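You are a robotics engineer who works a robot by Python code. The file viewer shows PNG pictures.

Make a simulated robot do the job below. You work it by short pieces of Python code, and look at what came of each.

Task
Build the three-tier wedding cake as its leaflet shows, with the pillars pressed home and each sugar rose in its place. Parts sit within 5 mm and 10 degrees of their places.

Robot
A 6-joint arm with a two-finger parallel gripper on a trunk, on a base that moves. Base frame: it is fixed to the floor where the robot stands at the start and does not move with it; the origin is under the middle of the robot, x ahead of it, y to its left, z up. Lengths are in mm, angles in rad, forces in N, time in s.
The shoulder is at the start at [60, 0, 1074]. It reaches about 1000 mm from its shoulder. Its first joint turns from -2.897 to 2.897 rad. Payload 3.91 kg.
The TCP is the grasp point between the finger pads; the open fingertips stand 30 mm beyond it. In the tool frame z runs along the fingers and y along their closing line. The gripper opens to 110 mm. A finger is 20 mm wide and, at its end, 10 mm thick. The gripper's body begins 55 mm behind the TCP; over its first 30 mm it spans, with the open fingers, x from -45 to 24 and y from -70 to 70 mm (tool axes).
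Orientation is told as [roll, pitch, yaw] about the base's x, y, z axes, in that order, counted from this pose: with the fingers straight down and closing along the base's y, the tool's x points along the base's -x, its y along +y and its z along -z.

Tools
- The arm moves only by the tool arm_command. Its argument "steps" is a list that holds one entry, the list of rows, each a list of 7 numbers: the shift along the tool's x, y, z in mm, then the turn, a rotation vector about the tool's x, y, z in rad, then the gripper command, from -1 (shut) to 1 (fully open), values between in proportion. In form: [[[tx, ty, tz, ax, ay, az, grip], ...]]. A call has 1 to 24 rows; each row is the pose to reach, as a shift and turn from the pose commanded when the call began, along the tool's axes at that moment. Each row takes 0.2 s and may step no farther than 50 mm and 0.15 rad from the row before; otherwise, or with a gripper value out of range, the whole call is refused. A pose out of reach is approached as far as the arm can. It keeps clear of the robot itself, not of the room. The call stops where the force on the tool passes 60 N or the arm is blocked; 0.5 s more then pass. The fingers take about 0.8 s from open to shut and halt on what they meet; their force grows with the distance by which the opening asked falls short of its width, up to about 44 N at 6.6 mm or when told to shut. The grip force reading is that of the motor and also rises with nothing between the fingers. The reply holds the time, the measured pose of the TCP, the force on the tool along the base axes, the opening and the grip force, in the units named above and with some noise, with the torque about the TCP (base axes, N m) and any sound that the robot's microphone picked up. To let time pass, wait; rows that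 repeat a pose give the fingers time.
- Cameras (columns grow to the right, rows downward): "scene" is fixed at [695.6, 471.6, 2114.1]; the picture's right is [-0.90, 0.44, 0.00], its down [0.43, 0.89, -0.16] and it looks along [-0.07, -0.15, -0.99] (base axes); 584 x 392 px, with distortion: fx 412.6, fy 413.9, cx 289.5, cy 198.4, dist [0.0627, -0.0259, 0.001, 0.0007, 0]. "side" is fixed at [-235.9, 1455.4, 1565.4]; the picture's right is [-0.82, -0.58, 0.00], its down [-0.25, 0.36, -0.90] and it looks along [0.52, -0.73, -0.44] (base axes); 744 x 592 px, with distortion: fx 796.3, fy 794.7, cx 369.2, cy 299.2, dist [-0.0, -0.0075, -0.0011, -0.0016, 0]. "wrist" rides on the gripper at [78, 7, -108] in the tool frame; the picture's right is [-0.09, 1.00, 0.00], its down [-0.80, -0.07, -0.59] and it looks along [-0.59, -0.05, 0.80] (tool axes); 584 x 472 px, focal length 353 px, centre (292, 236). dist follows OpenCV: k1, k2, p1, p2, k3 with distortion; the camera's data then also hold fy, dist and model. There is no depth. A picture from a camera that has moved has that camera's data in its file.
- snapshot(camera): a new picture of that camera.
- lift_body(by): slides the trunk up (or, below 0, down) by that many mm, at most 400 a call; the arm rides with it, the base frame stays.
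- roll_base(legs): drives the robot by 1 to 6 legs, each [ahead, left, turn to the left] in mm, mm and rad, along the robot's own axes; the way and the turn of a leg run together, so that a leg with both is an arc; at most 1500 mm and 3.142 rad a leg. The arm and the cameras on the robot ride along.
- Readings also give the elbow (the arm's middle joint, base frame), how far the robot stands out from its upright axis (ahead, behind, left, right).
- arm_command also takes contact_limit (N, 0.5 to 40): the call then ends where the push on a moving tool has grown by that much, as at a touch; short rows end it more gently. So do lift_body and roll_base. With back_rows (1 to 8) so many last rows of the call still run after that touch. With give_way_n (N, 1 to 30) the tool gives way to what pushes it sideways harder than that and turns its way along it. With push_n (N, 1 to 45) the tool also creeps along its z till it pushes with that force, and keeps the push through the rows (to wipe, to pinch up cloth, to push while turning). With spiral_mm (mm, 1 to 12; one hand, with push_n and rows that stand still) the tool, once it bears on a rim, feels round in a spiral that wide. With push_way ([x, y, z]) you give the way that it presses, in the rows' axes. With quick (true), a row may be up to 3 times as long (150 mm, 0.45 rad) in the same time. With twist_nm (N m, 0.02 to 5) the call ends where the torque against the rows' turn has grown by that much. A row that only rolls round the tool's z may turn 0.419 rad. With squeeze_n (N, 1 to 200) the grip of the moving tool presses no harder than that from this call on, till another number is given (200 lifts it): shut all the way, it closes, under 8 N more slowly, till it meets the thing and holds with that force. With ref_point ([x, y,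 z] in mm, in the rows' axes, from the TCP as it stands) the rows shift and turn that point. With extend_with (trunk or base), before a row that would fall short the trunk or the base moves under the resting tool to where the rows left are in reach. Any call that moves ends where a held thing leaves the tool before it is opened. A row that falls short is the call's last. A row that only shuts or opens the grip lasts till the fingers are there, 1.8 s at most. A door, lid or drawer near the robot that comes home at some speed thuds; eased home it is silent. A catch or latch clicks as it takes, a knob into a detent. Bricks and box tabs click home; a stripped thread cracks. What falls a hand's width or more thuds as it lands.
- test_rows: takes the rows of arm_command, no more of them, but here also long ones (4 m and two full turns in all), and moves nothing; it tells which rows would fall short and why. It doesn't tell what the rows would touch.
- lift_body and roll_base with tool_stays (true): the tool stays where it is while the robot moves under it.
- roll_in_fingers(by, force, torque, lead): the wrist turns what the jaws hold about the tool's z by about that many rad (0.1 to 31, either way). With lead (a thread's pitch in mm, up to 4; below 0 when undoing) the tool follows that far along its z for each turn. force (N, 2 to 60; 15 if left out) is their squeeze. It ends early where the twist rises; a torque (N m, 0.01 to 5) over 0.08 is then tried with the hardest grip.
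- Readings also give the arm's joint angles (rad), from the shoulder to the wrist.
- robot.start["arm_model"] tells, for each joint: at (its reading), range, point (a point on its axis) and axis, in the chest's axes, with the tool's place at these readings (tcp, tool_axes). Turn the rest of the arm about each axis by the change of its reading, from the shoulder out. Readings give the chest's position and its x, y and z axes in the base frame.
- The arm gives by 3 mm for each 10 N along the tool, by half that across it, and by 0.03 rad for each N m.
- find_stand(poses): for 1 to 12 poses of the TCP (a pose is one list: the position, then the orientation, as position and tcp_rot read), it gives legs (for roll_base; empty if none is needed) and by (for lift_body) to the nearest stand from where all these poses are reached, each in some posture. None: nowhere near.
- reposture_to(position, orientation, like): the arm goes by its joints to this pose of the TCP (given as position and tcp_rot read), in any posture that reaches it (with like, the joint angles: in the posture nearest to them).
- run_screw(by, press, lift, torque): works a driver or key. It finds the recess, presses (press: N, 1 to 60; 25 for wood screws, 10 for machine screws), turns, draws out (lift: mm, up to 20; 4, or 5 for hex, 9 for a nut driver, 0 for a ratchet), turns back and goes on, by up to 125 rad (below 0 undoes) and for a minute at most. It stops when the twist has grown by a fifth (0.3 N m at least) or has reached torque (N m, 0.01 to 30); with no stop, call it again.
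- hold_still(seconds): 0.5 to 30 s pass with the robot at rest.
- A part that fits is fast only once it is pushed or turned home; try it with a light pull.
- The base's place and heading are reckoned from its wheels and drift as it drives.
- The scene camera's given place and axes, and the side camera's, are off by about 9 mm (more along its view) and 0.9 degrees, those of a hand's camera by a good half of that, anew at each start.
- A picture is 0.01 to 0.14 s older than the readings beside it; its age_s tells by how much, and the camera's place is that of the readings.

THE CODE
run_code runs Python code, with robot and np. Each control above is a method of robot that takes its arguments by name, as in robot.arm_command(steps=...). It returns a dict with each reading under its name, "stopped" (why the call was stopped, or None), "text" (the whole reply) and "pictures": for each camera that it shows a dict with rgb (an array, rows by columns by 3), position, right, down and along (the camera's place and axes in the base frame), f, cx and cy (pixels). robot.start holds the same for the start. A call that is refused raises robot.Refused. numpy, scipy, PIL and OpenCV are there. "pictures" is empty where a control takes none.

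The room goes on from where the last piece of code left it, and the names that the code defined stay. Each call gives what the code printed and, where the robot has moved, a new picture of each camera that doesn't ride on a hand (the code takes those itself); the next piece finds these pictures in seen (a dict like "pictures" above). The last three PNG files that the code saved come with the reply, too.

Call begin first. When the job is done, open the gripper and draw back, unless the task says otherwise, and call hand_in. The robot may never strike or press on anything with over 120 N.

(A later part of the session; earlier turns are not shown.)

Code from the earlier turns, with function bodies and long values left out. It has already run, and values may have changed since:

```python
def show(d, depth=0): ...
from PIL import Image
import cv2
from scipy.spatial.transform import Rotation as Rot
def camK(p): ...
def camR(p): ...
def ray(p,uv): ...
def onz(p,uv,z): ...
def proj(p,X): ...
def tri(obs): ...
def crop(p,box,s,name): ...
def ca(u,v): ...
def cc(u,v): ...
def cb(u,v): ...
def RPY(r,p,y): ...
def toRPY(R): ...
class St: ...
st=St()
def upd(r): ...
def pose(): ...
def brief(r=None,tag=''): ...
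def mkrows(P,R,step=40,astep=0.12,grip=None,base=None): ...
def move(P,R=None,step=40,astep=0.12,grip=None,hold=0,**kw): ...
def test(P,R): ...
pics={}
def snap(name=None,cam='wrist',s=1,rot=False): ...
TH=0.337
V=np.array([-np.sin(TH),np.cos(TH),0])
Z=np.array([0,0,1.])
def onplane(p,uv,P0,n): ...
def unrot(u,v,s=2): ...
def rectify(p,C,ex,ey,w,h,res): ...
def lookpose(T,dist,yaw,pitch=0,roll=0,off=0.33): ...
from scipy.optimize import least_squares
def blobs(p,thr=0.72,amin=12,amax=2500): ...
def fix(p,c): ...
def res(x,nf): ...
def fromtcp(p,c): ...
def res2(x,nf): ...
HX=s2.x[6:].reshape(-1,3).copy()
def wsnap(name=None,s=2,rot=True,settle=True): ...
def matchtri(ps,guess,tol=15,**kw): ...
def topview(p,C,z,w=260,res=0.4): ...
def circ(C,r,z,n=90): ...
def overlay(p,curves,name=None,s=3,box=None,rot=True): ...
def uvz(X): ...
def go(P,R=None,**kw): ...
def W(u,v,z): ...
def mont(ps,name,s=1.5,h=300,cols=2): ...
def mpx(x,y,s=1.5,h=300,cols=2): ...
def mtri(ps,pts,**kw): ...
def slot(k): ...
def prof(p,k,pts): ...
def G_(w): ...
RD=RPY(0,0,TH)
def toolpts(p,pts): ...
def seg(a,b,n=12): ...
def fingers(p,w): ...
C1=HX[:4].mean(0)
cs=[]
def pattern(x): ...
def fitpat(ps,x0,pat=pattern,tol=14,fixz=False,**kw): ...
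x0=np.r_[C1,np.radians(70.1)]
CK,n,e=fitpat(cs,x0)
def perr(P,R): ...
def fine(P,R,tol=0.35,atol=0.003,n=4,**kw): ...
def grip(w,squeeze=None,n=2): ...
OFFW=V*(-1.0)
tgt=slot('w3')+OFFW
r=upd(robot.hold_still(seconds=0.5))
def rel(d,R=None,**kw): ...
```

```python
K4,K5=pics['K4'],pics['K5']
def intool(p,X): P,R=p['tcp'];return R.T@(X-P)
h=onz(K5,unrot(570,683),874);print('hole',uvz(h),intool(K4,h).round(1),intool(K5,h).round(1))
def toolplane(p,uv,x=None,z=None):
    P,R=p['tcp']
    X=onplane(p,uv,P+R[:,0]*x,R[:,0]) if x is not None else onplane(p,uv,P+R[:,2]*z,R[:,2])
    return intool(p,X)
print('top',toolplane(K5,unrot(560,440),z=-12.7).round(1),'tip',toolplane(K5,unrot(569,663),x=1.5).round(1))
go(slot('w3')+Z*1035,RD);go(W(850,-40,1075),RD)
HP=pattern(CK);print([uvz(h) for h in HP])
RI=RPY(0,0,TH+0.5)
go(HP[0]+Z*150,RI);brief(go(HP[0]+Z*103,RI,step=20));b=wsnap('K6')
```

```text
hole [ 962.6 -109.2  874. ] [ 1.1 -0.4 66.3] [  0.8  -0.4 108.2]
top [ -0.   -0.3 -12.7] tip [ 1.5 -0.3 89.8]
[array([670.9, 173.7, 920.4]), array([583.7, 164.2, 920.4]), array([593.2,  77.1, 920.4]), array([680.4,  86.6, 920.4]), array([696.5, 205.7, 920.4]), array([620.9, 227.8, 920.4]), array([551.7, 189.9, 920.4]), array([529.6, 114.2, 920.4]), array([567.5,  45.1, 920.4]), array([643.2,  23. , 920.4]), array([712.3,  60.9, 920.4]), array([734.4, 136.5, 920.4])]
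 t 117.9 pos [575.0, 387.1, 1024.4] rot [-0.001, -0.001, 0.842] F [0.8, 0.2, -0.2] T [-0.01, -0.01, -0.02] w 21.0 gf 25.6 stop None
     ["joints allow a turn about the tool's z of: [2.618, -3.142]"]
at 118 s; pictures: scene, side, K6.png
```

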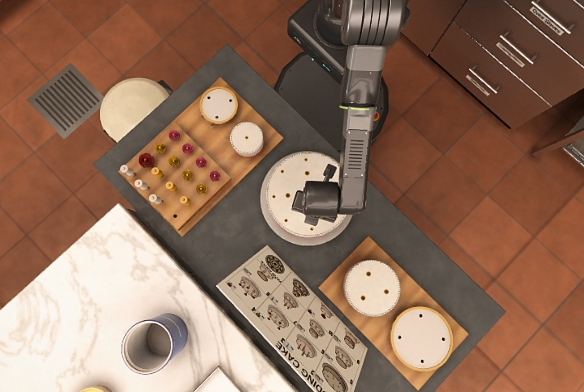

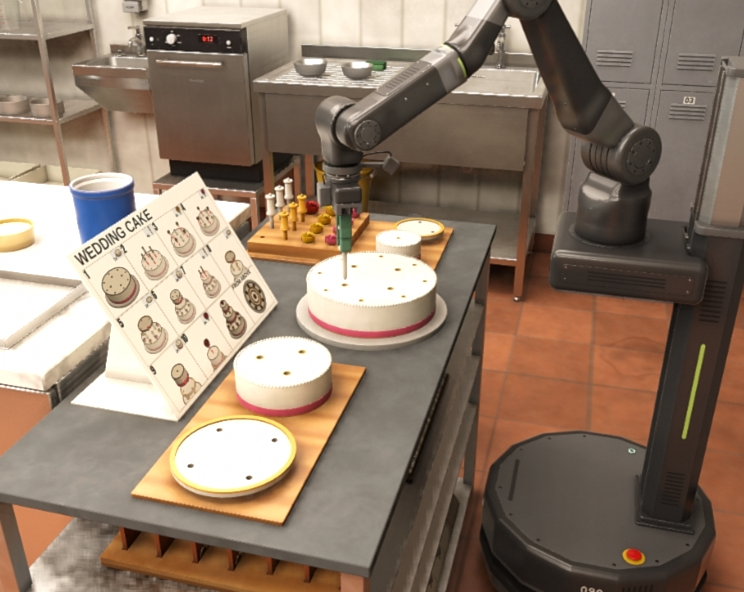

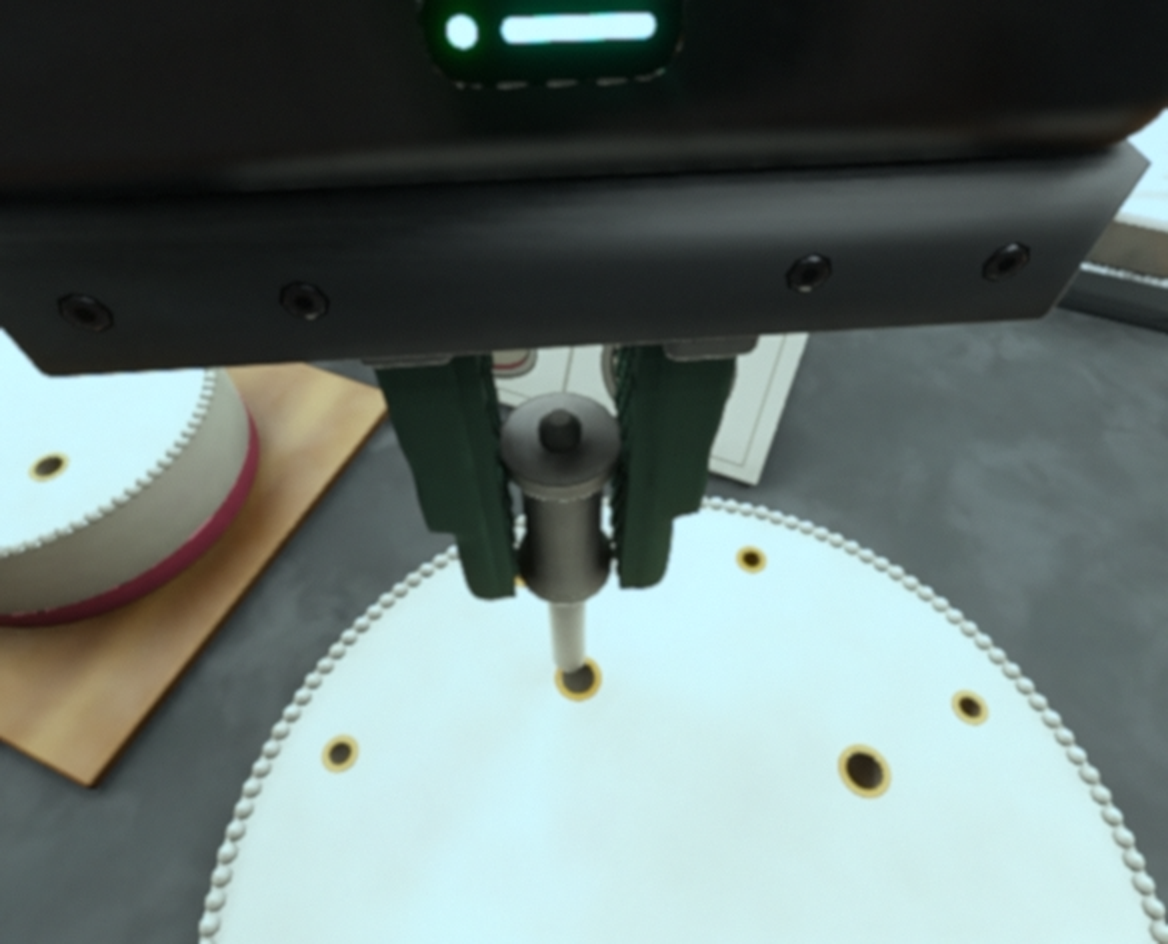

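```python
x,n,e=fitpat([b],CK,tol=6);print(x,n,e,intool(b,pattern(x)[0]).round(2))
def stepw(d,hold=2,a=(0,0,0),**kw):
    p,Ra=pose();row=list(map(float,np.r_[Ra.T@np.array(d,float),Ra.T@np.array(a,float),st.grip]))
    return upd(robot.arm_command(steps=[[row]*(1+hold)],**kw))
p0=pose()[0];c=np.zeros(3)
for d in [(1,0,0),(1,0,0),(1,0,0),(-1,0,0),(-1,0,0),(-1,0,0),(0,-1,0),(0,-1,0),(0,-1,0),(0,1,0),(0,1,0),(0,1,0),(0,0,0),(0,0,0)]:
    r=stepw(d);c+=d;print(c,(pose()[0]-p0).round(1),r['tcp_rot'])
```

```text
[556.25819775 326.16110627 920.48586509   1.23272646] 4 0.11905891674100025 [  0.79  -2.95 104.02]
[1. 0. 0.] [ 0.5  1.7 -0.2] [-0.001, -0.001, 0.842]
[2. 0. 0.] [ 0.4  1.7 -0.2] [-0.001, -0.001, 0.842]
[3. 0. 0.] [1.5 0.3 1.7] [-0.001, -0.001, 0.842]
[2. 0. 0.] [1.5 0.3 1.7] [-0.001, -0.001, 0.842]
[1. 0. 0.] [1.  0.1 1.5] [-0.001, -0.002, 0.842]
[0. 0. 0.] [-1.1  0.9  0.7] [-0.001, -0.001, 0.842]
[ 0. -1.  0.] [ 1.3 -1.   0.4] [-0.001, -0.001, 0.842]
[ 0. -2.  0.] [-0.5 -2.   0.3] [-0.001, -0.001, 0.842]
[ 0. -3.  0.] [-0.9 -3.   0.9] [-0.001, -0.001, 0.842]
[ 0. -2.  0.] [-0.9 -2.4  0.3] [-0.001, -0.001, 0.842]
[ 0. -1.  0.] [-0.2 -2.3  0.7] [-0.001, -0.001, 0.842]
[0. 0. 0.] [1.1 0.3 0.2] [-0.001, -0.001, 0.842]
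[0. 0. 0.] [1.1 0.3 0.3] [-0.001, -0.001, 0.842]
[0. 0. 0.] [1.1 0.3 0.2] [-0.001, -0.001, 0.842]
at 128 s; pictures: scene, side
```

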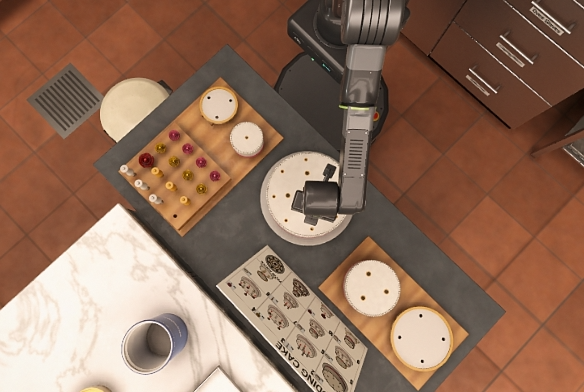

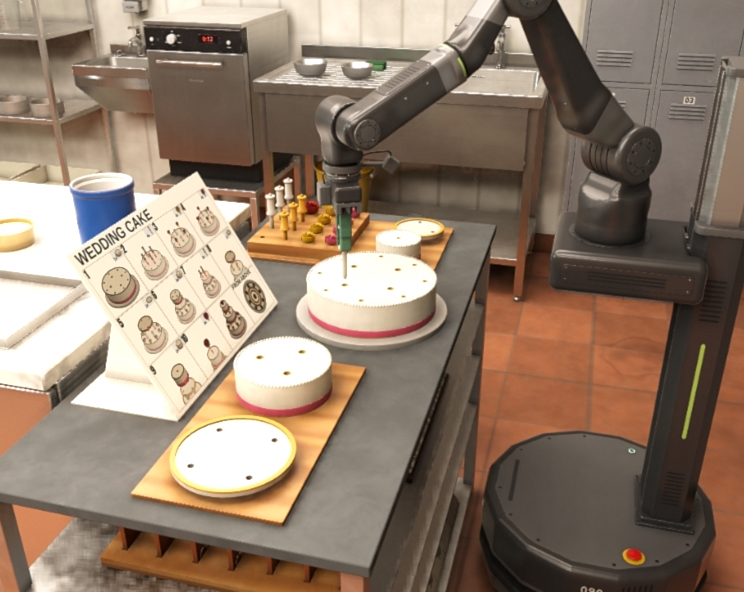

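```python
TIP=np.array([1.3,-0.3,89.])
for k in range(6):
    b=wsnap();x,n,e=fitpat([b],CK,tol=6);ht=intool(b,pattern(x)[0])
    print(st.r['position'],x.round(2),n,round(e,2),ht.round(2))
    d=ht-TIP;d[2]=0
    stepw(pose()[1]@d*(0.9 if k==0 else 0.5))
```

```text
[576.1, 387.5, 1024.7] [556.56 327.23 919.81   1.23] 4 0.12 [  0.75  -1.84 104.89]
[576.0, 387.0, 1025.9] [555.36 326.78 921.08   1.23] 4 0.12 [  1.44  -1.   104.82]
[575.8, 386.5, 1025.8] [555.39 326.8  921.04   1.23] 4 0.12 [  0.91  -0.82 104.76]
[576.4, 386.4, 1025.6] [554.92 326.72 920.87   1.23] 4 0.11 [ 1.6000e+00 -2.0000e-02  1.0473e+02]
[576.4, 386.4, 1025.6] [554.92 326.71 920.87   1.23] 4 0.11 [ 1.6100e+00 -1.0000e-02  1.0473e+02]
[576.4, 386.8, 1025.3] [556.05 327.2  920.63   1.23] 4 0.12 [  0.79  -0.79 104.67]
at 135 s; pictures: scene, side
```

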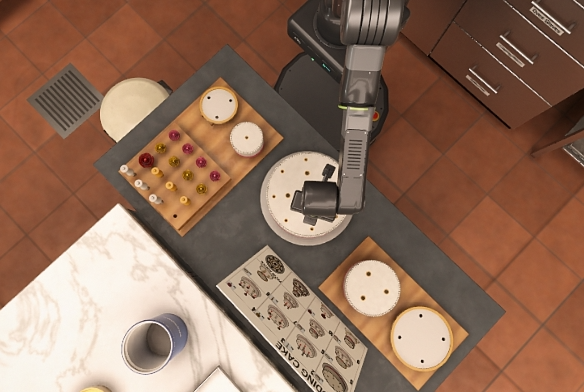

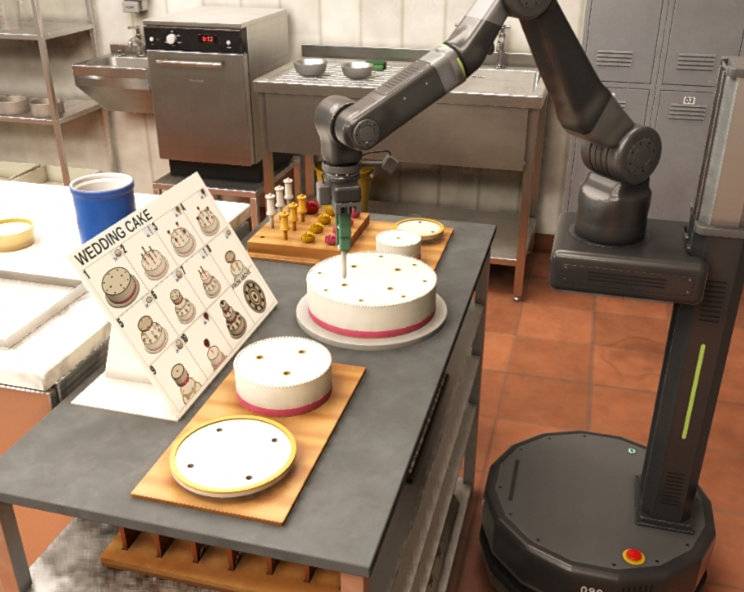

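```python
def meas(): return np.array(st.r['position'],float),RPY(*st.r['tcp_rot'])
st.est=meas()
def pose(): return st.est[0].copy(),st.est[1].copy()
def cmd(rows,gain=0.3,**kw):
    P,R=pose();r=upd(robot.arm_command(steps=[rows],**kw));Pm,Rm=meas()
    l=np.array(rows[-1]);Pc=P+R@l[:3];Rc=R@Rot.from_rotvec(l[3:6]).as_matrix()
    a=Rot.from_matrix(Rm@Rc.T).as_rotvec()
    odd=r['stopped'] or 'out of reach' in r['text'] or any(k in kw for k in('push_n','give_way_n','ref_point')) or np.linalg.norm(Pm-Pc)>6 or np.linalg.norm(a)>0.03
    if odd: st.est=(Pm,Rm)
    else:
        g=gain if np.abs(l[:6]).max()>0 and np.linalg.norm(r['force'])<3 else 0
        st.est=(Pc+g*(Pm-Pc),Rot.from_rotvec(g*a).as_matrix()@Rc)
    return r
def move(P,R=None,step=40,astep=0.12,grip=None,hold=0,**kw):
    if R is None: R=pose()[1]
    if grip is not None: st.grip=grip
    while True:
        rows=mkrows(P,R,step,astep)
        last=len(rows)+hold<=24
        rows=rows+[rows[-1]]*hold if last else rows[:20]
        r=cmd(rows,**kw)
        if last or r['stopped'] or 'out of reach' in r['text']: return r
def grip(w,squeeze=None,n=2):
    st.grip=G_(w) if w>0 else -1.0
    kw={} if squeeze is None else {'squeeze_n':squeeze}
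    return cmd([[0,0,0,0,0,0,st.grip]]*n,**kw)
def stepw(d,hold=1,**kw): return rel(d,hold=hold,**kw)
def mf(s=0.5):
    r=upd(robot.hold_still(seconds=s));return np.array(r.get('mean force',r['force']))
brief(rel([0,0,-12],step=6,contact_limit=4))
b=wsnap('K6');x,n,e=fitpat([b],CK,tol=6);print(intool(b,pattern(x)[0]).round(2),n)
brief(rel([0,0,-14],step=2,contact_limit=4));print(mf())
b=wsnap('K7')
```

```text
t 136.3 pos [577.5, 386.3, 1013.4] rot [-0.001, -0.001, 0.842] F [-0.2, 0.7, 0.2] T [-0.02, -0.03, -0.03] w 21.0 gf 25.5 stop None
     ["joints allow a turn about the tool's z of: [2.618, -3.142]"]
[ 0.95  0.23 93.76] 4
 t 138.7 pos [578.2, 387.0, 999.1] rot [-0.001, -0.001, 0.842] F [-0.1, -0.9, 0.8] T [-0.03, 0.02, -0.01] w 21.0 gf 25.6 stop None
     ["joints allow a turn about the tool's z of: [2.618, -3.142]"]
[-0.7  -0.27 -0.48]
at 140 s; pictures: scene, side, K6.png, K7.png
```

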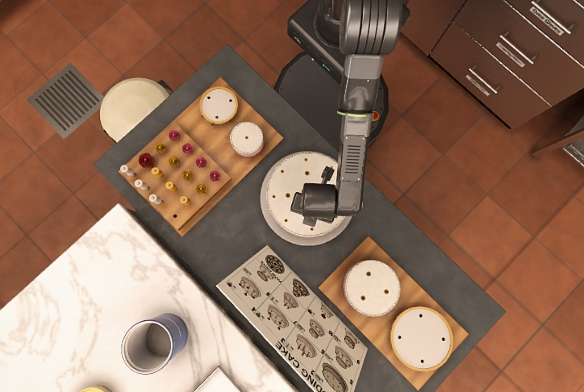

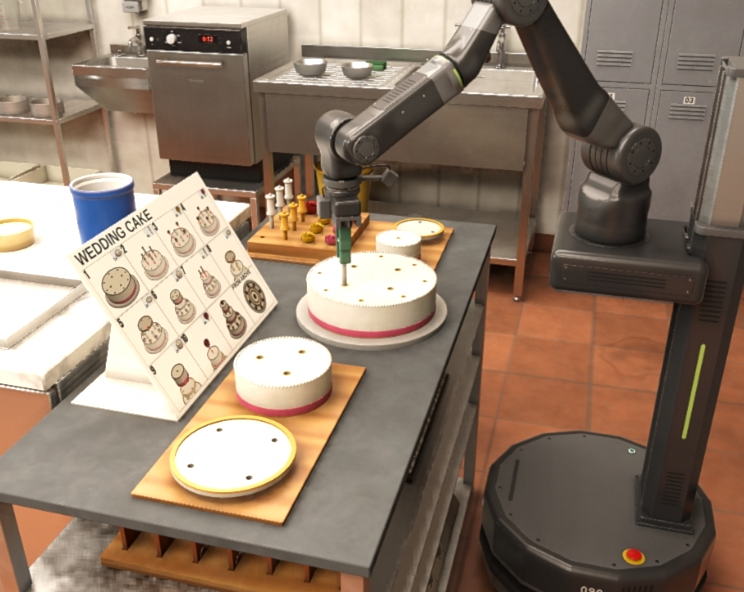

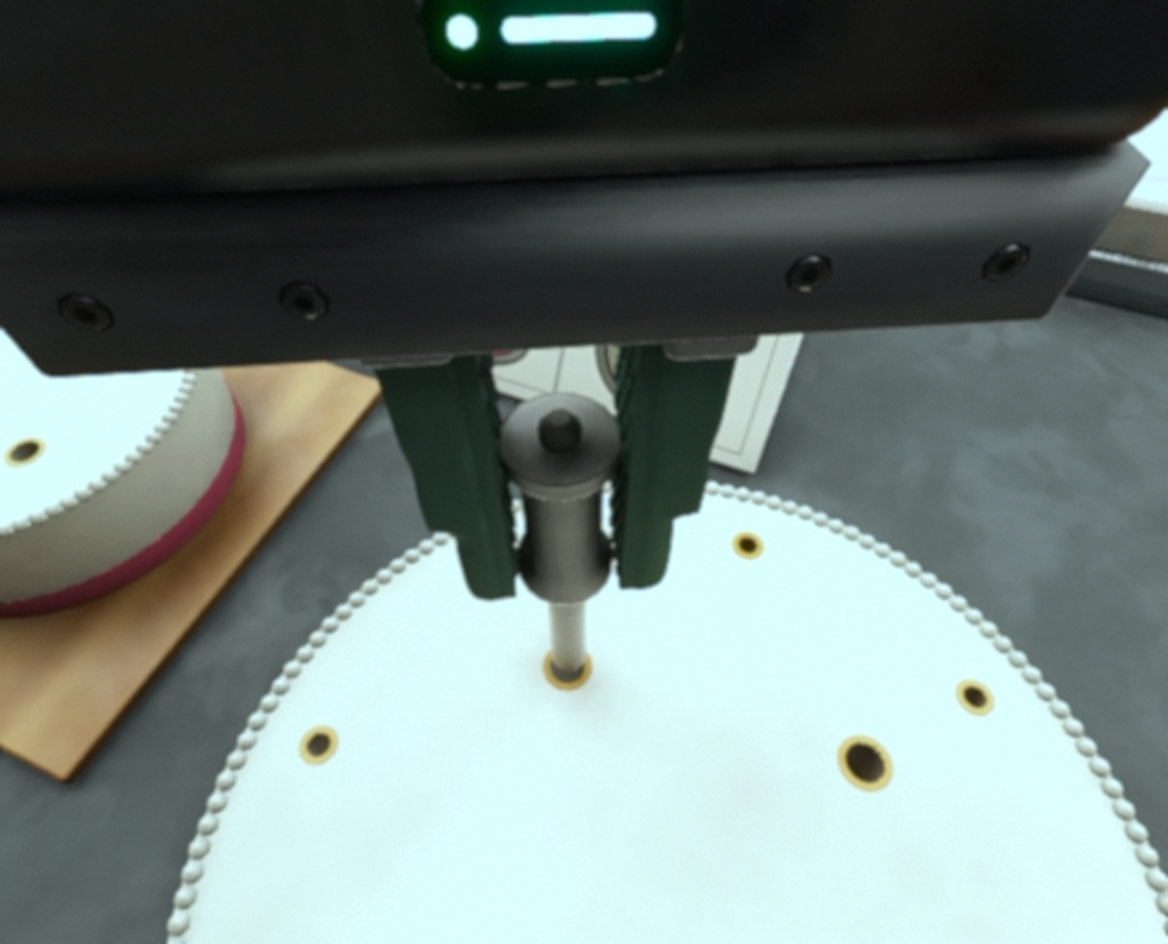

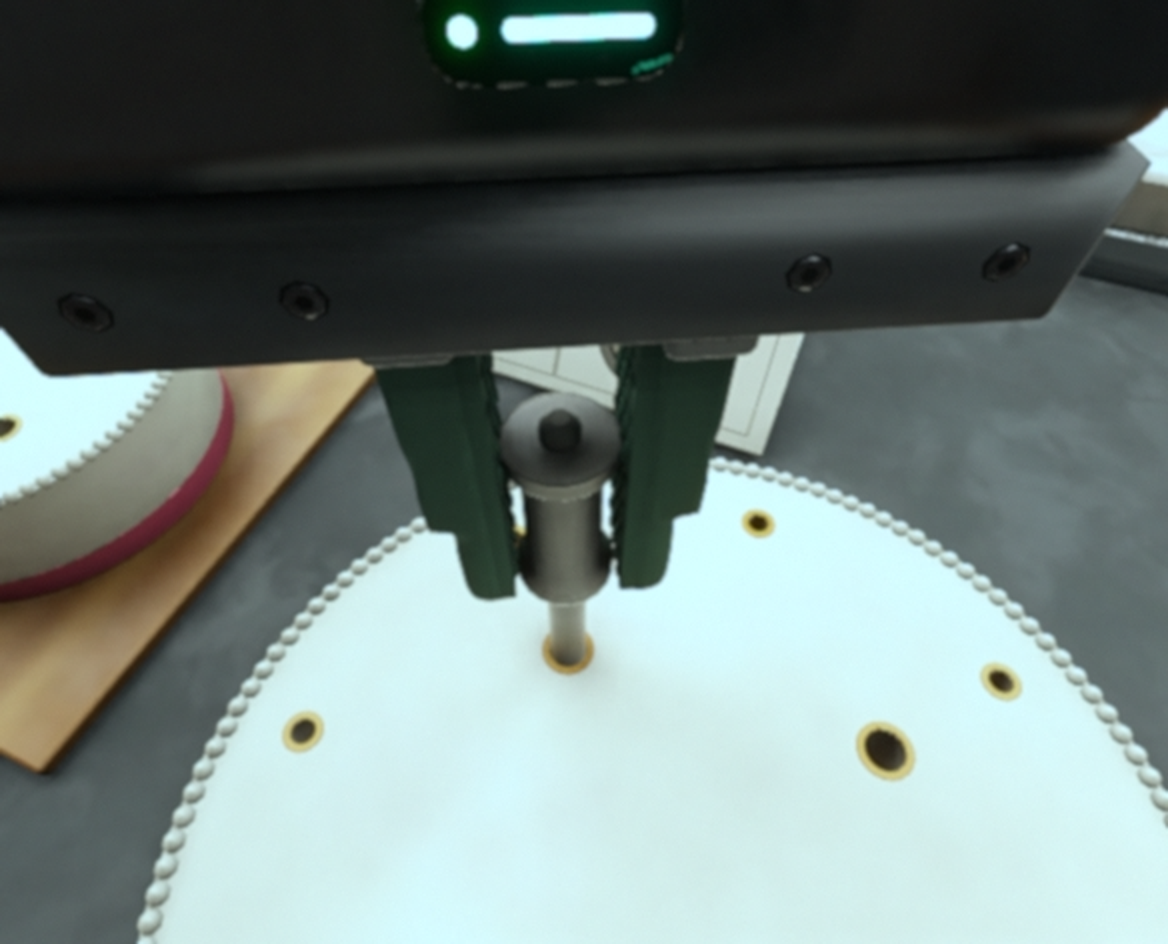

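```python
for dz in [10,10,10,6,4,3,3,2]:
    r=rel([0,0,-dz],step=3,contact_limit=8);f=mf();print(pose()[0].round(1),r['position'],f,r['stopped'],[l for l in r['text'].split('\n') if 'sound' in l or 'heard' in l])
    if r['stopped']: brief(r);break
b=wsnap('K7')
```

```text
[577.3 386.7 988.8] [577.5, 386.1, 989.0] [ 0.14 -0.11 -0.24] None []
[577.  386.6 978.8] [576.2, 386.4, 979.0] [-1.05 -0.48 -0.23] None []
[577.2 386.4 968.7] [577.7, 385.9, 968.4] [-0.05  0.06 -0.31] None []
[577.  386.6 962.6] [576.4, 387.1, 962.4] [-0.08  0.3  -0.38] None []
[576.7 386.5 958.9] [576.1, 386.3, 959.4] [-0.66 -0.34 -0.25] None []
[576.7 386.5 956.2] [576.8, 386.3, 957.0] [ 0.4  -0.07 -0.24] None []
[576.9 386.7 953.5] [577.2, 387.2, 954.1] [-0.05  0.31 -0.36] None []
[576.6 386.7 951.5] [576.0, 386.8, 951.5] [-0.31  0.03  0.03] None []
at 152 s; pictures: scene, side, K7.png
```

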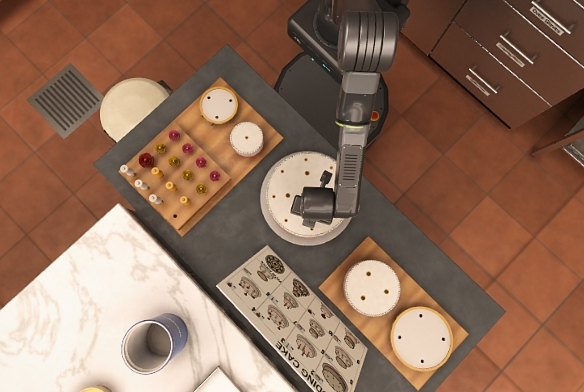

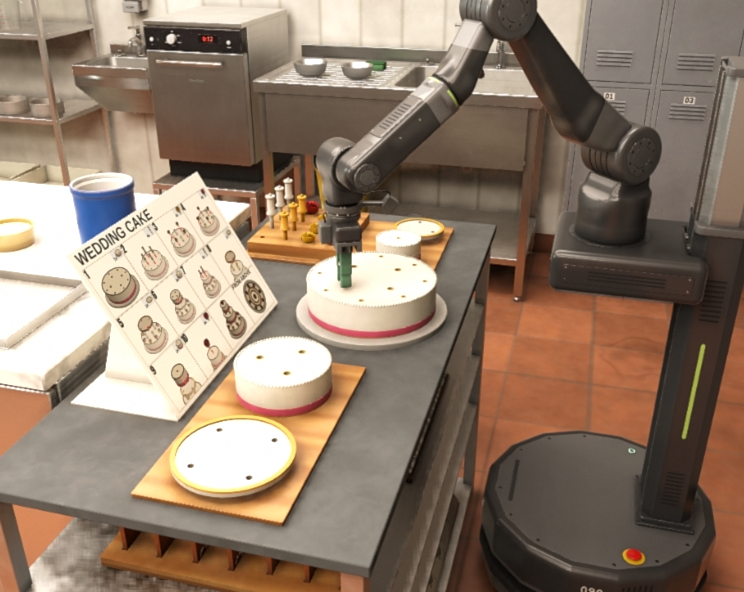

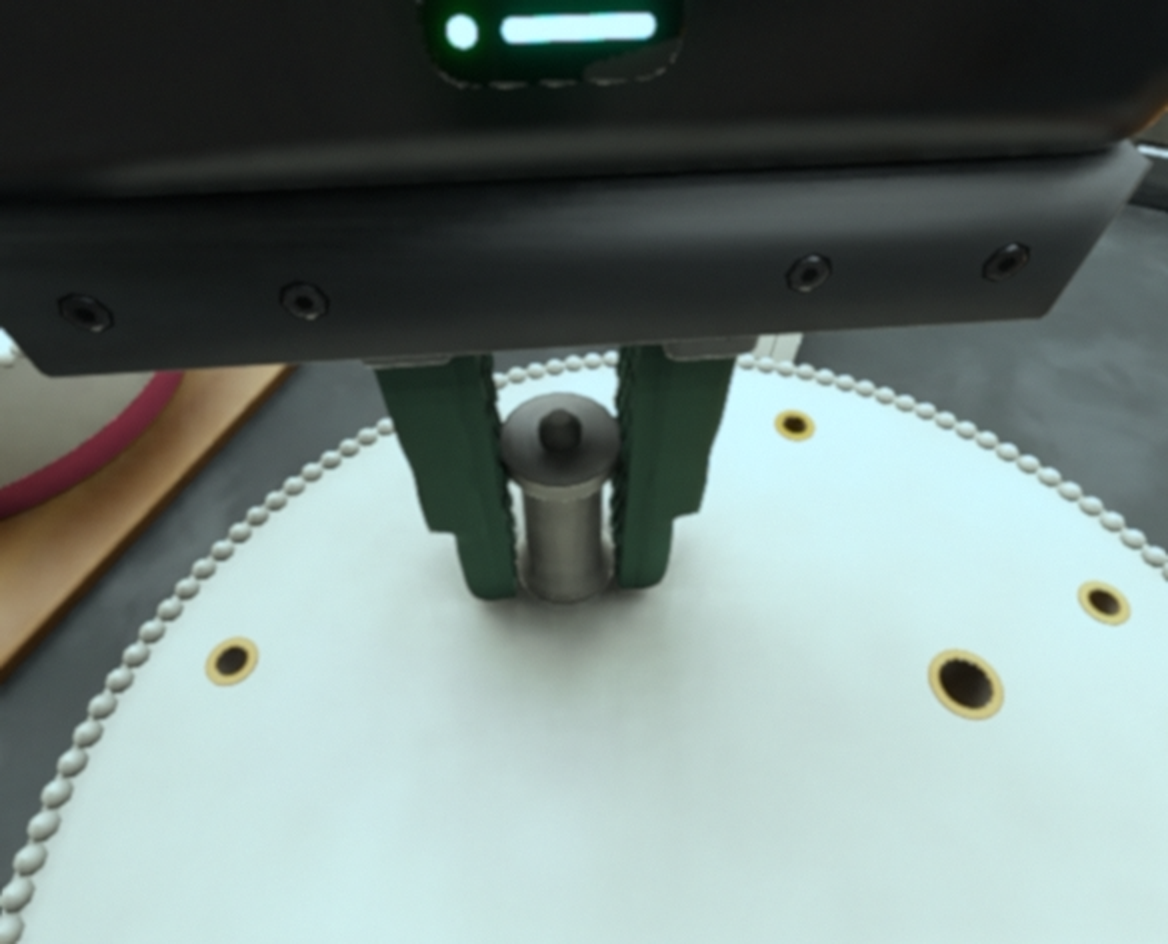

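```python
r=rel([0,0,-3],step=1,contact_limit=3);brief(r);print(mf())
brief(grip(40));rel([0,0,12],step=12);b=wsnap('K7')
x,n,e=fitpat([b],CK,tol=6);print(x,n,e)
print('top',(onplane(b,unrot(560,480),pattern(x)[0],b['tcp'][1][:,0])))
```

```text
t 153.1 pos [577.2, 385.5, 949.8] rot [-0.001, 0.001, 0.842] F [-0.9, -0.2, -0.3] T [0.0, 0.01, -0.01] w 21.0 gf 25.8 stop stopped in row 3: the force on the tool changed by as much as was asked; the commanded pose now lies on the row's line, as far along as the tool got
     ["joints allow a turn about the tool's z of: [2.618, -3.142]", 'heard: snap', "stopped in row 3: the force on the tool changed by as much as was asked; the commanded pose now lies on the row's line, as far along as the tool got"]
[-1.88  0.54 -0.13]
 t 154.5 pos [578.1, 386.3, 949.4] rot [0.002, -0.005, 0.841] F [0.9, 0.1, 0.2] T [-0.01, 0.01, 0.0] w 40.0 gf 0.0 stop None
     ['mean force: [-0.36, 0.82, 0.19]', "joints allow a turn about the tool's z of: [2.618, -3.142]"]
[555.35808366 325.57475053 920.66672631   1.23266003] 3 0.11113443262975158
top [575.66850617 384.24609533 964.72427035]
at 156 s; pictures: scene, side, K7.png
```

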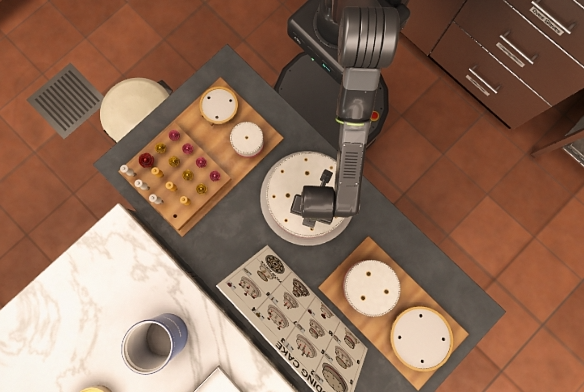

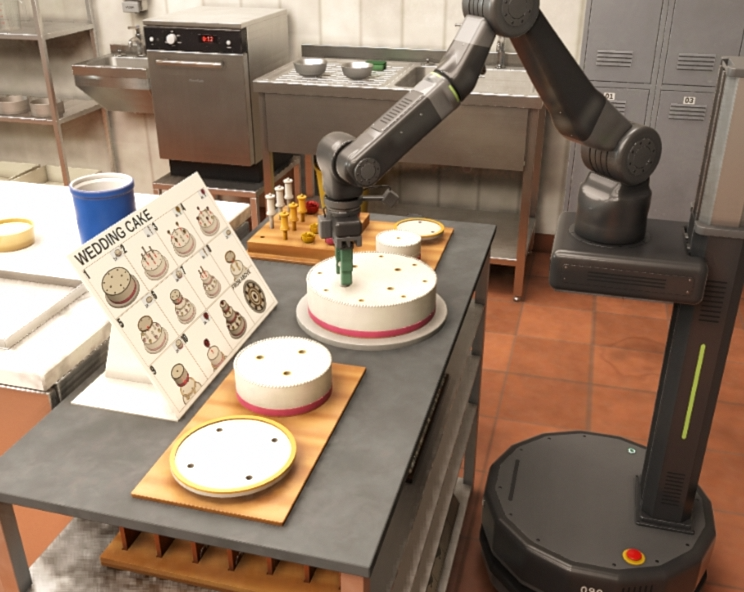

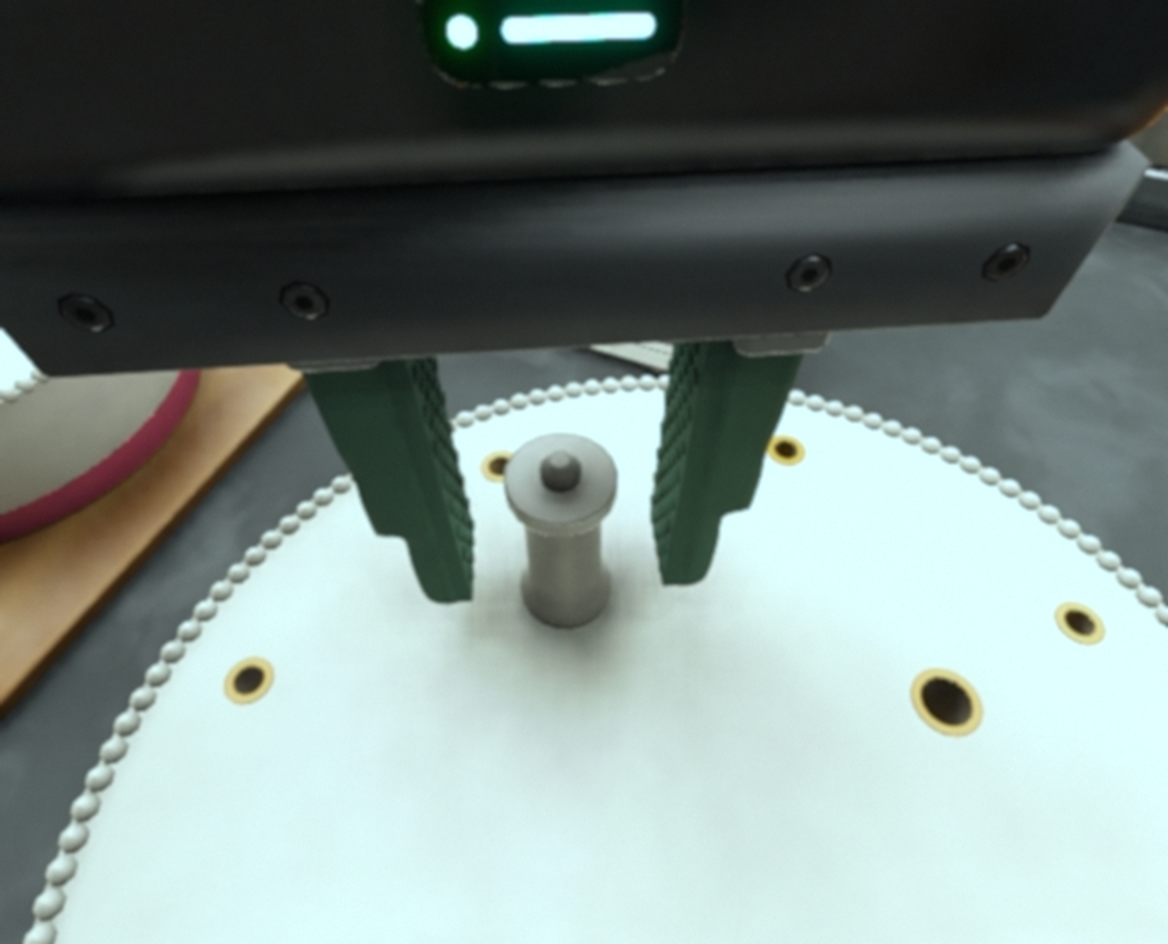

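```python
brief(grip(0,squeeze=25,n=3));print(mf())
z0=pose()[0][2]
r=rel([0,0,-5],step=1,contact_limit=8);brief(r);print(mf())
r=move(np.r_[pose()[0][:2],z0],step=2);print(mf())
r=rel([0,0,4],step=0.7,contact_limit=3);brief(r);print(mf())
r=move(np.r_[pose()[0][:2],z0],step=2);print(mf())
brief(grip(45));rel([0,0,80])
```

```text
t 157.4 pos [576.7, 386.4, 961.3] rot [0.0, -0.003, 0.84] F [1.2, 2.2, 0.3] T [0.02, -0.04, 0.0] w 20.8 gf 22.0 stop None
     ['mean force: [0.16, 1.19, -0.03]', "joints allow a turn about the tool's z of: [2.618, -3.142]"]
[ 0.83  2.71 -0.04]
 t 159.5 pos [576.7, 386.5, 961.3] rot [0.0, -0.001, 0.84] F [0.2, -0.9, -0.4] T [0.01, 0.0, -0.04] w 20.8 gf 21.6 stop stopped in row 5: the force on the tool changed by as much as was asked; the commanded pose now lies on the row's line, as far along as the tool got
     ["joints allow a turn about the tool's z of: [2.618, -3.142]", "stopped in row 5: the force on the tool changed by as much as was asked; the commanded pose now lies on the row's line, as far along as the tool got"]
[-0.6  -0.48  0.55]
[-0.75 -1.    0.03]
 t 162.3 pos [576.7, 386.5, 961.3] rot [0.0, -0.001, 0.84] F [-0.9, -2.4, -0.4] T [0.03, 0.02, -0.05] w 20.8 gf 22.0 stop stopped in row 5: the force on the tool changed by as much as was asked; the commanded pose now lies on the row's line, as far along as the tool got
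     ["joints allow a turn about the tool's z of: [2.618, -3.142]", "stopped in row 5: the force on the tool changed by as much as was asked; the commanded pose now lies on the row's line, as far along as the tool got"]
[-1.13 -1.55 -0.32]
[-0.24 -1.44 -0.05]
 t 165.2 pos [576.8, 386.5, 961.6] rot [-0.002, -0.001, 0.84] F [-0.5, -0.5, 0.0] T [0.0, -0.01, 0.0] w 44.6 gf 0.0 stop None
     ['mean force: [-0.22, -0.82, -0.9]', "joints allow a turn about the tool's z of: [2.618, -3.142]"]
at 166 s; pictures: scene, side
```

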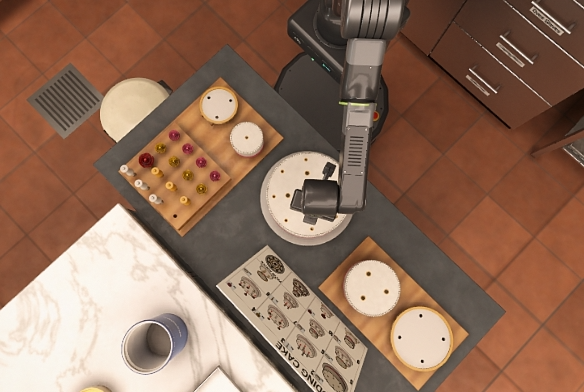

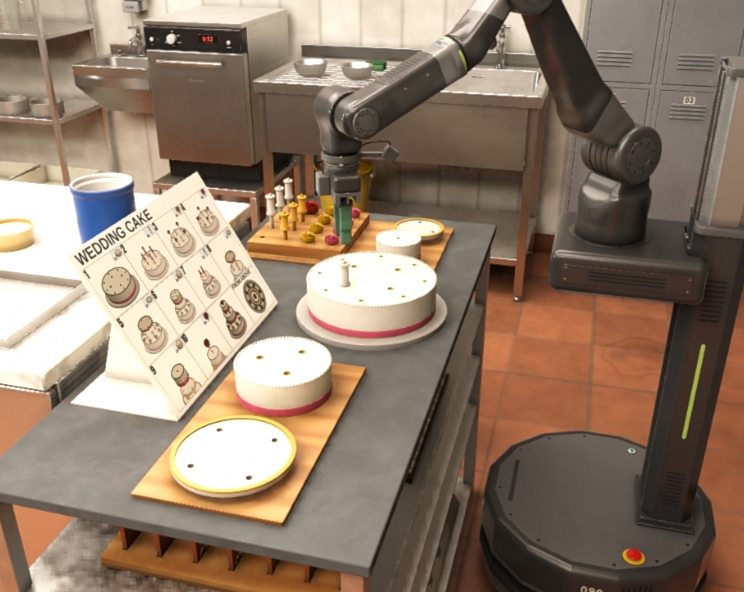

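```python
OFFW=V*(-2.0)
def heard(r): return [l for l in r['text'].split('\n') if l.startswith('heard')]
def pick_pillar(k,zg,zsafe=1075):
    t=slot(k)+OFFW
    p=pose()[0];go(np.r_[p[:2],max(p[2],zsafe-25)])
    go(W(880,t@V,1050),RD,grip=G_(45));go(t+Z*1000,RD);go(t+Z*1000,RD,hold=1)
    r=move(t+Z*zg,RD,step=20,contact_limit=6)
    if r['stopped']: brief(r);raise RuntimeError('touch')
    a=wsnap()
    r=grip(0,squeeze=30,n=3);print('grip',r['gripper_width'],r['force'],pose()[0].round(1))
    r=rel([0,0,58],step=10,contact_limit=12)
    if r['stopped']: brief(r);raise RuntimeError('stuck')
    b=wsnap()
    hs=[intool(b,onz(b,q[:2],874)) for q in blobs(b,thr=0.6)]
    hs=[h for h in hs if np.linalg.norm(h[:2])<6];print('rack hole in tool',np.round(hs,2))
    go(t+Z*1035,RD);go(W(860,max(t@V,-150),zsafe),RD)
    return a,b,(hs[0] if hs else None)
def over_hole(j,R,tip,gap=6,zsafe=1075,pat=pattern,x0=None):
    x0=CK if x0 is None else x0
    h=pat(x0)[j];t=h-R@tip
    go(np.r_[t[:2],zsafe],R);go(t+Z*(gap+10),R,step=25)
    for k in range(4):
        b=wsnap();x,n,e=fitpat([b],x0,pat=pat,tol=6);ht=intool(b,pat(x)[j]);d=ht-tip
        print('  servo',d.round(2),n,round(e,2))
        if k>0 and np.linalg.norm(d[:2])<0.6: break
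        dd=R@np.r_[d[:2]*(1 if k==0 else 0.8),d[2]-gap if k==0 else 0];rel(dd,R,step=10,hold=1)
    return b,d
def zoom(ps,name='a.png',box=(230,90,380,290),s=3):
    Image.fromarray(np.hstack([cv2.resize(p['rgb'][box[1]:box[3],box[0]:box[2]],None,fx=s,fy=s,interpolation=cv2.INTER_CUBIC)[::-1,::-1] for p in ps])).save(name)
a,b,h=pick_pillar('w2',942)
tip=np.array([h[0],-0.3,88.]) if h is not None else np.array([1,-0.3,88.])
c,d=over_hole(3,RI,tip)
zoom([a,b,c,pics['K6']])
```

```text
grip 20.8 [-0.5, -0.2, -1.0] [966.2 159.7 942. ]
rack hole in tool [[-6.0000e-02  1.0300e+00  1.2627e+02]]
  servo [ 2.33 -1.   17.29] 4 0.14
  servo [-0.32  0.01  5.88] 4 0.15
at 188 s; pictures: scene, side, a.png
```

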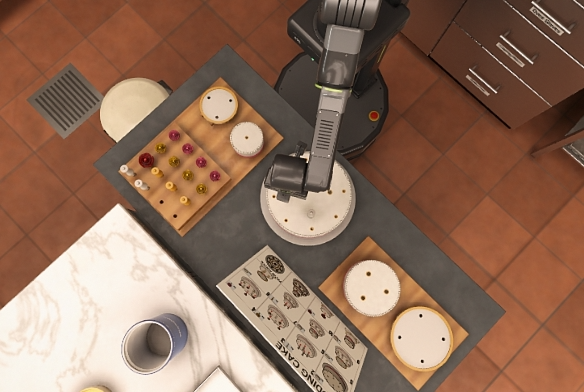

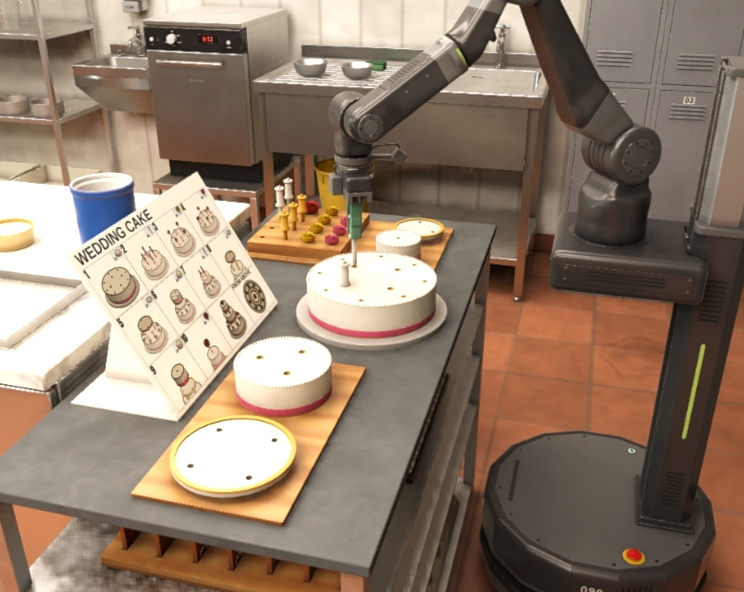

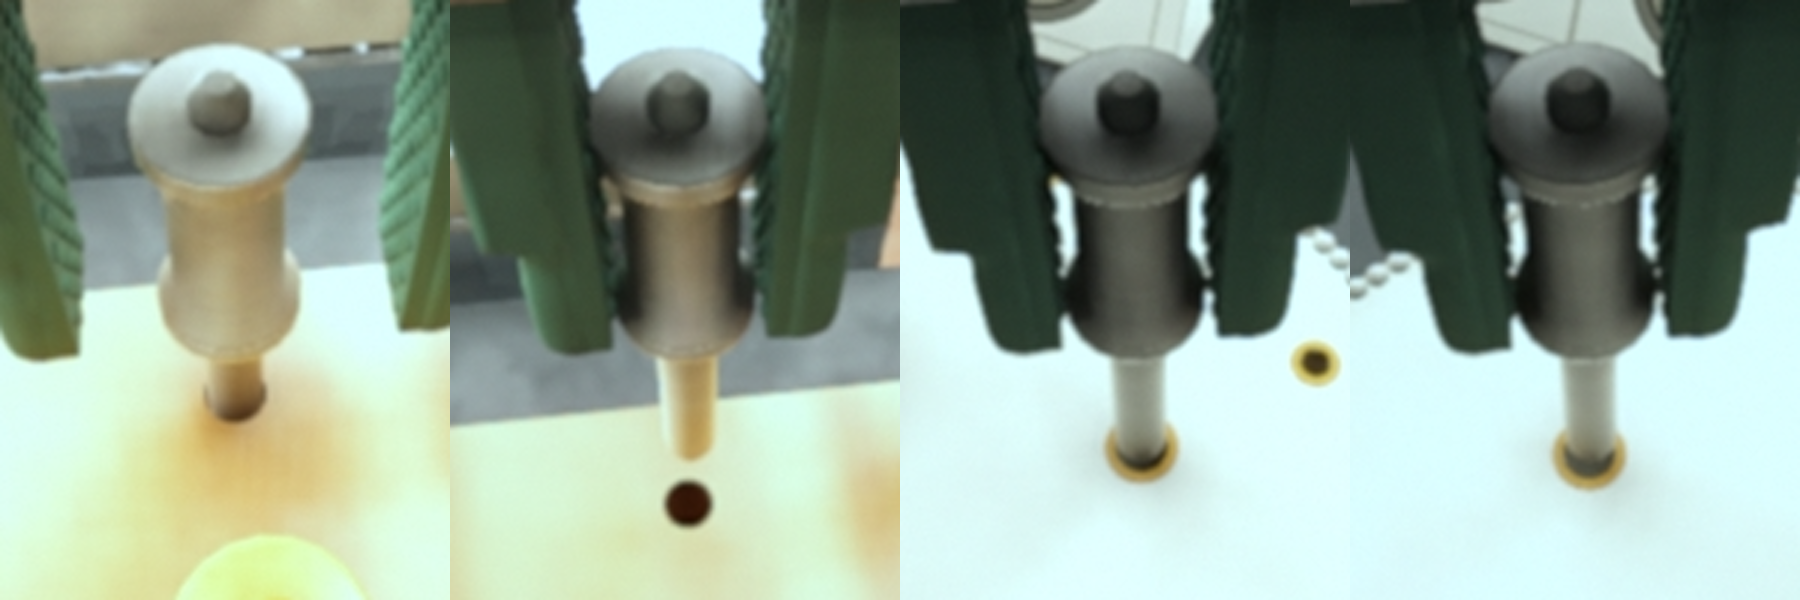

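```python
def press_home(ztouch,lim=8,first=16,over=5):
    r=rel([0,0,-first],step=2,contact_limit=4)
    if r['stopped']: brief(r);raise RuntimeError('rim')
    p=pose()[0];r=move(np.r_[p[:2],ztouch+5],step=5,contact_limit=6)
    if r['stopped']: brief(r);raise RuntimeError('jam')
    h=heard(r)
    r=move(np.r_[pose()[0][:2],ztouch-over],step=1,contact_limit=lim);h+=heard(r)
    print('home z',r['position'],h,r['force'],bool(r['stopped']))
    return h
def release(w=42,up=70):
    r=grip(w);h=heard(r);r=rel([0,0,up],step=25);h+=heard(r)
    if h: print(h)
rel(pose()[1]@np.array([-0.7,0,0]))
h=press_home(951.5)
if any('snap' in s for s in h):
    release()
    a,b,h=pick_pillar('w1',942)
    tip=np.array([h[0]+0.5,-0.3,90.]) if h is not None else np.array([0.6,-0.3,90.])
    c,d=over_hole(1,RI,tip,gap=4)
    zoom([a,b,c,pics['K6']])
```

```text
home z [613.1, 306.6, 950.5] ['heard: snap'] [-1.8, 5.0, -0.2] True
grip 21.1 [-1.3, 2.3, 0.0] [988.8 102.9 942.2]
rack hole in tool [[  1.79   1.17 126.61]]
  servo [ 0.97  1.21 15.29] 4 0.25
  servo [-0.39  1.45  3.43] 5 0.27
  servo [-0.49 -0.39  3.2 ] 4 0.28
  servo [ 0.31 -0.83  3.17] 5 0.19
at 223 s; pictures: scene, side, a.png
```

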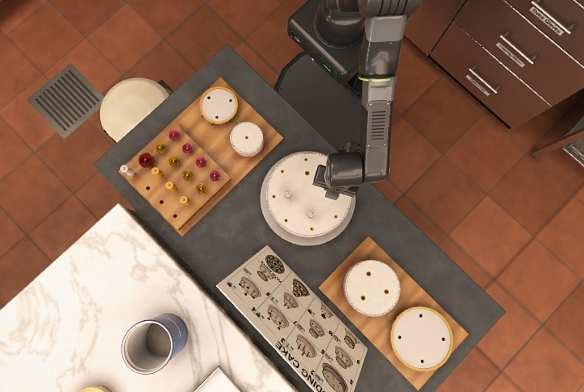

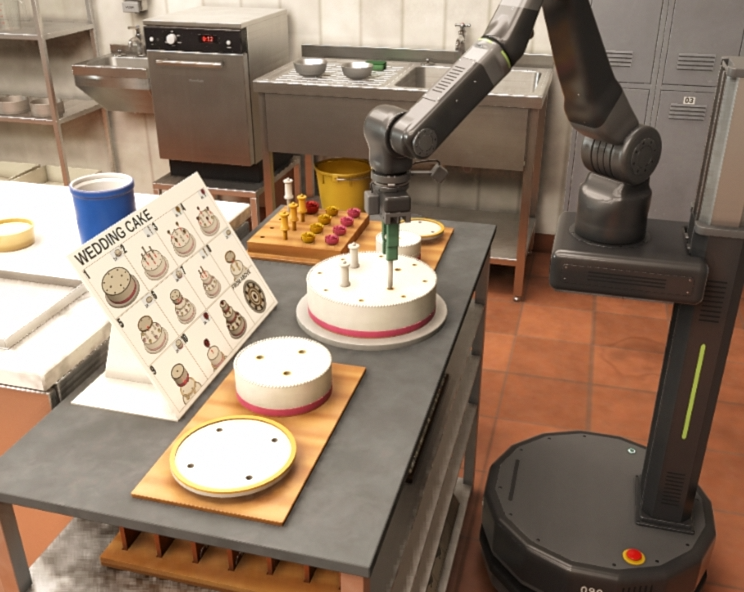

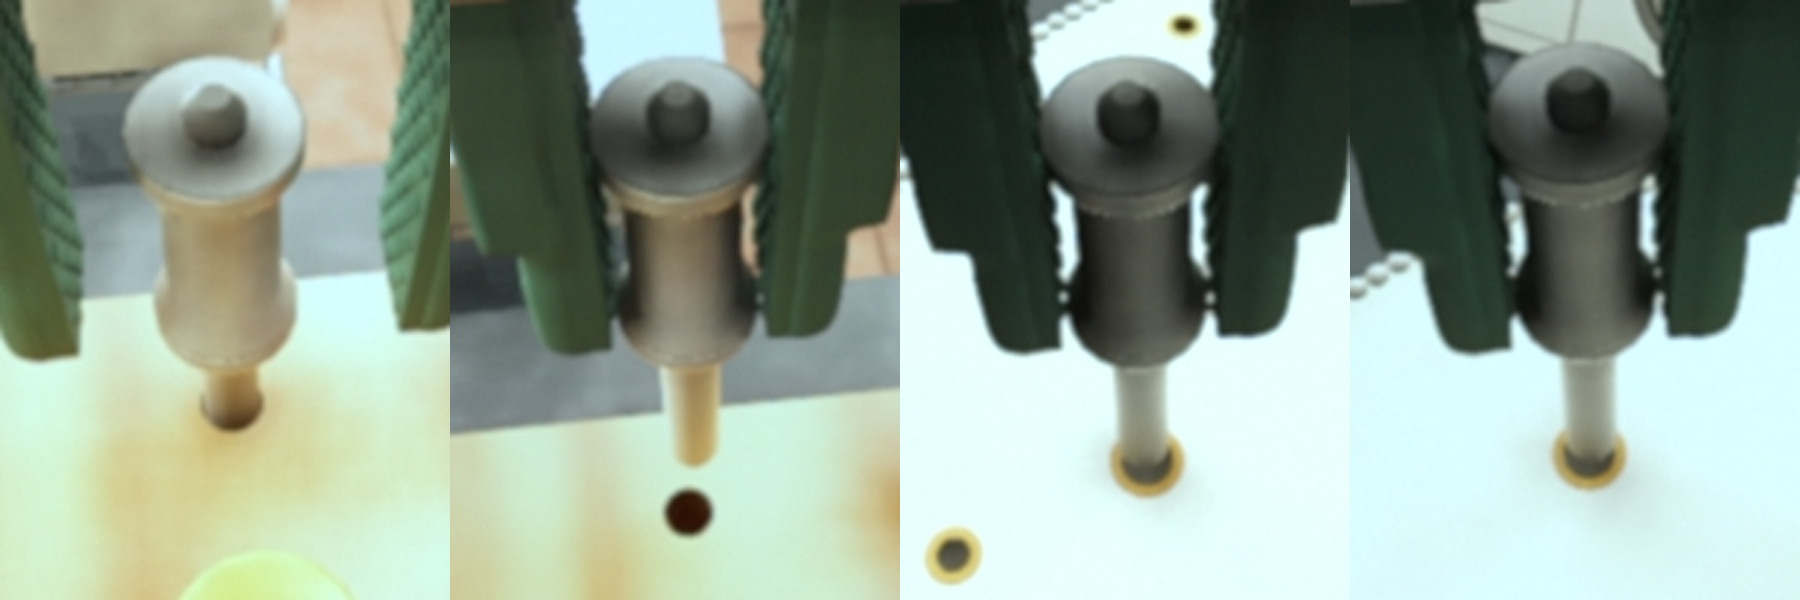

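```python
h=press_home(951.5)
if any('snap' in s for s in h):
    release()
    a,b,h=pick_pillar('w0',942)
    tip=np.array([h[0],-0.3,90.]) if h is not None else np.array([0.6,-0.3,90.])
    c,d=over_hole(2,RI,tip,gap=4)
    zoom([a,b,c,pics['K6']])
```

```text
home z [497.2, 349.8, 952.5] ['heard: snap'] [0.3, -1.2, -0.6] True
grip 20.7 [-0.1, 2.2, -0.1] [1011.8   47.3  941.7]
rack hole in tool []
  servo [-0.24 -0.48 13.02] 5 0.17
  servo [ 0.76 -0.63  4.37] 5 0.08
  servo [0.1  0.95 4.15] 5 0.1
  servo [0.4  0.02 3.85] 5 0.09
at 259 s; pictures: scene, side, a.png
```

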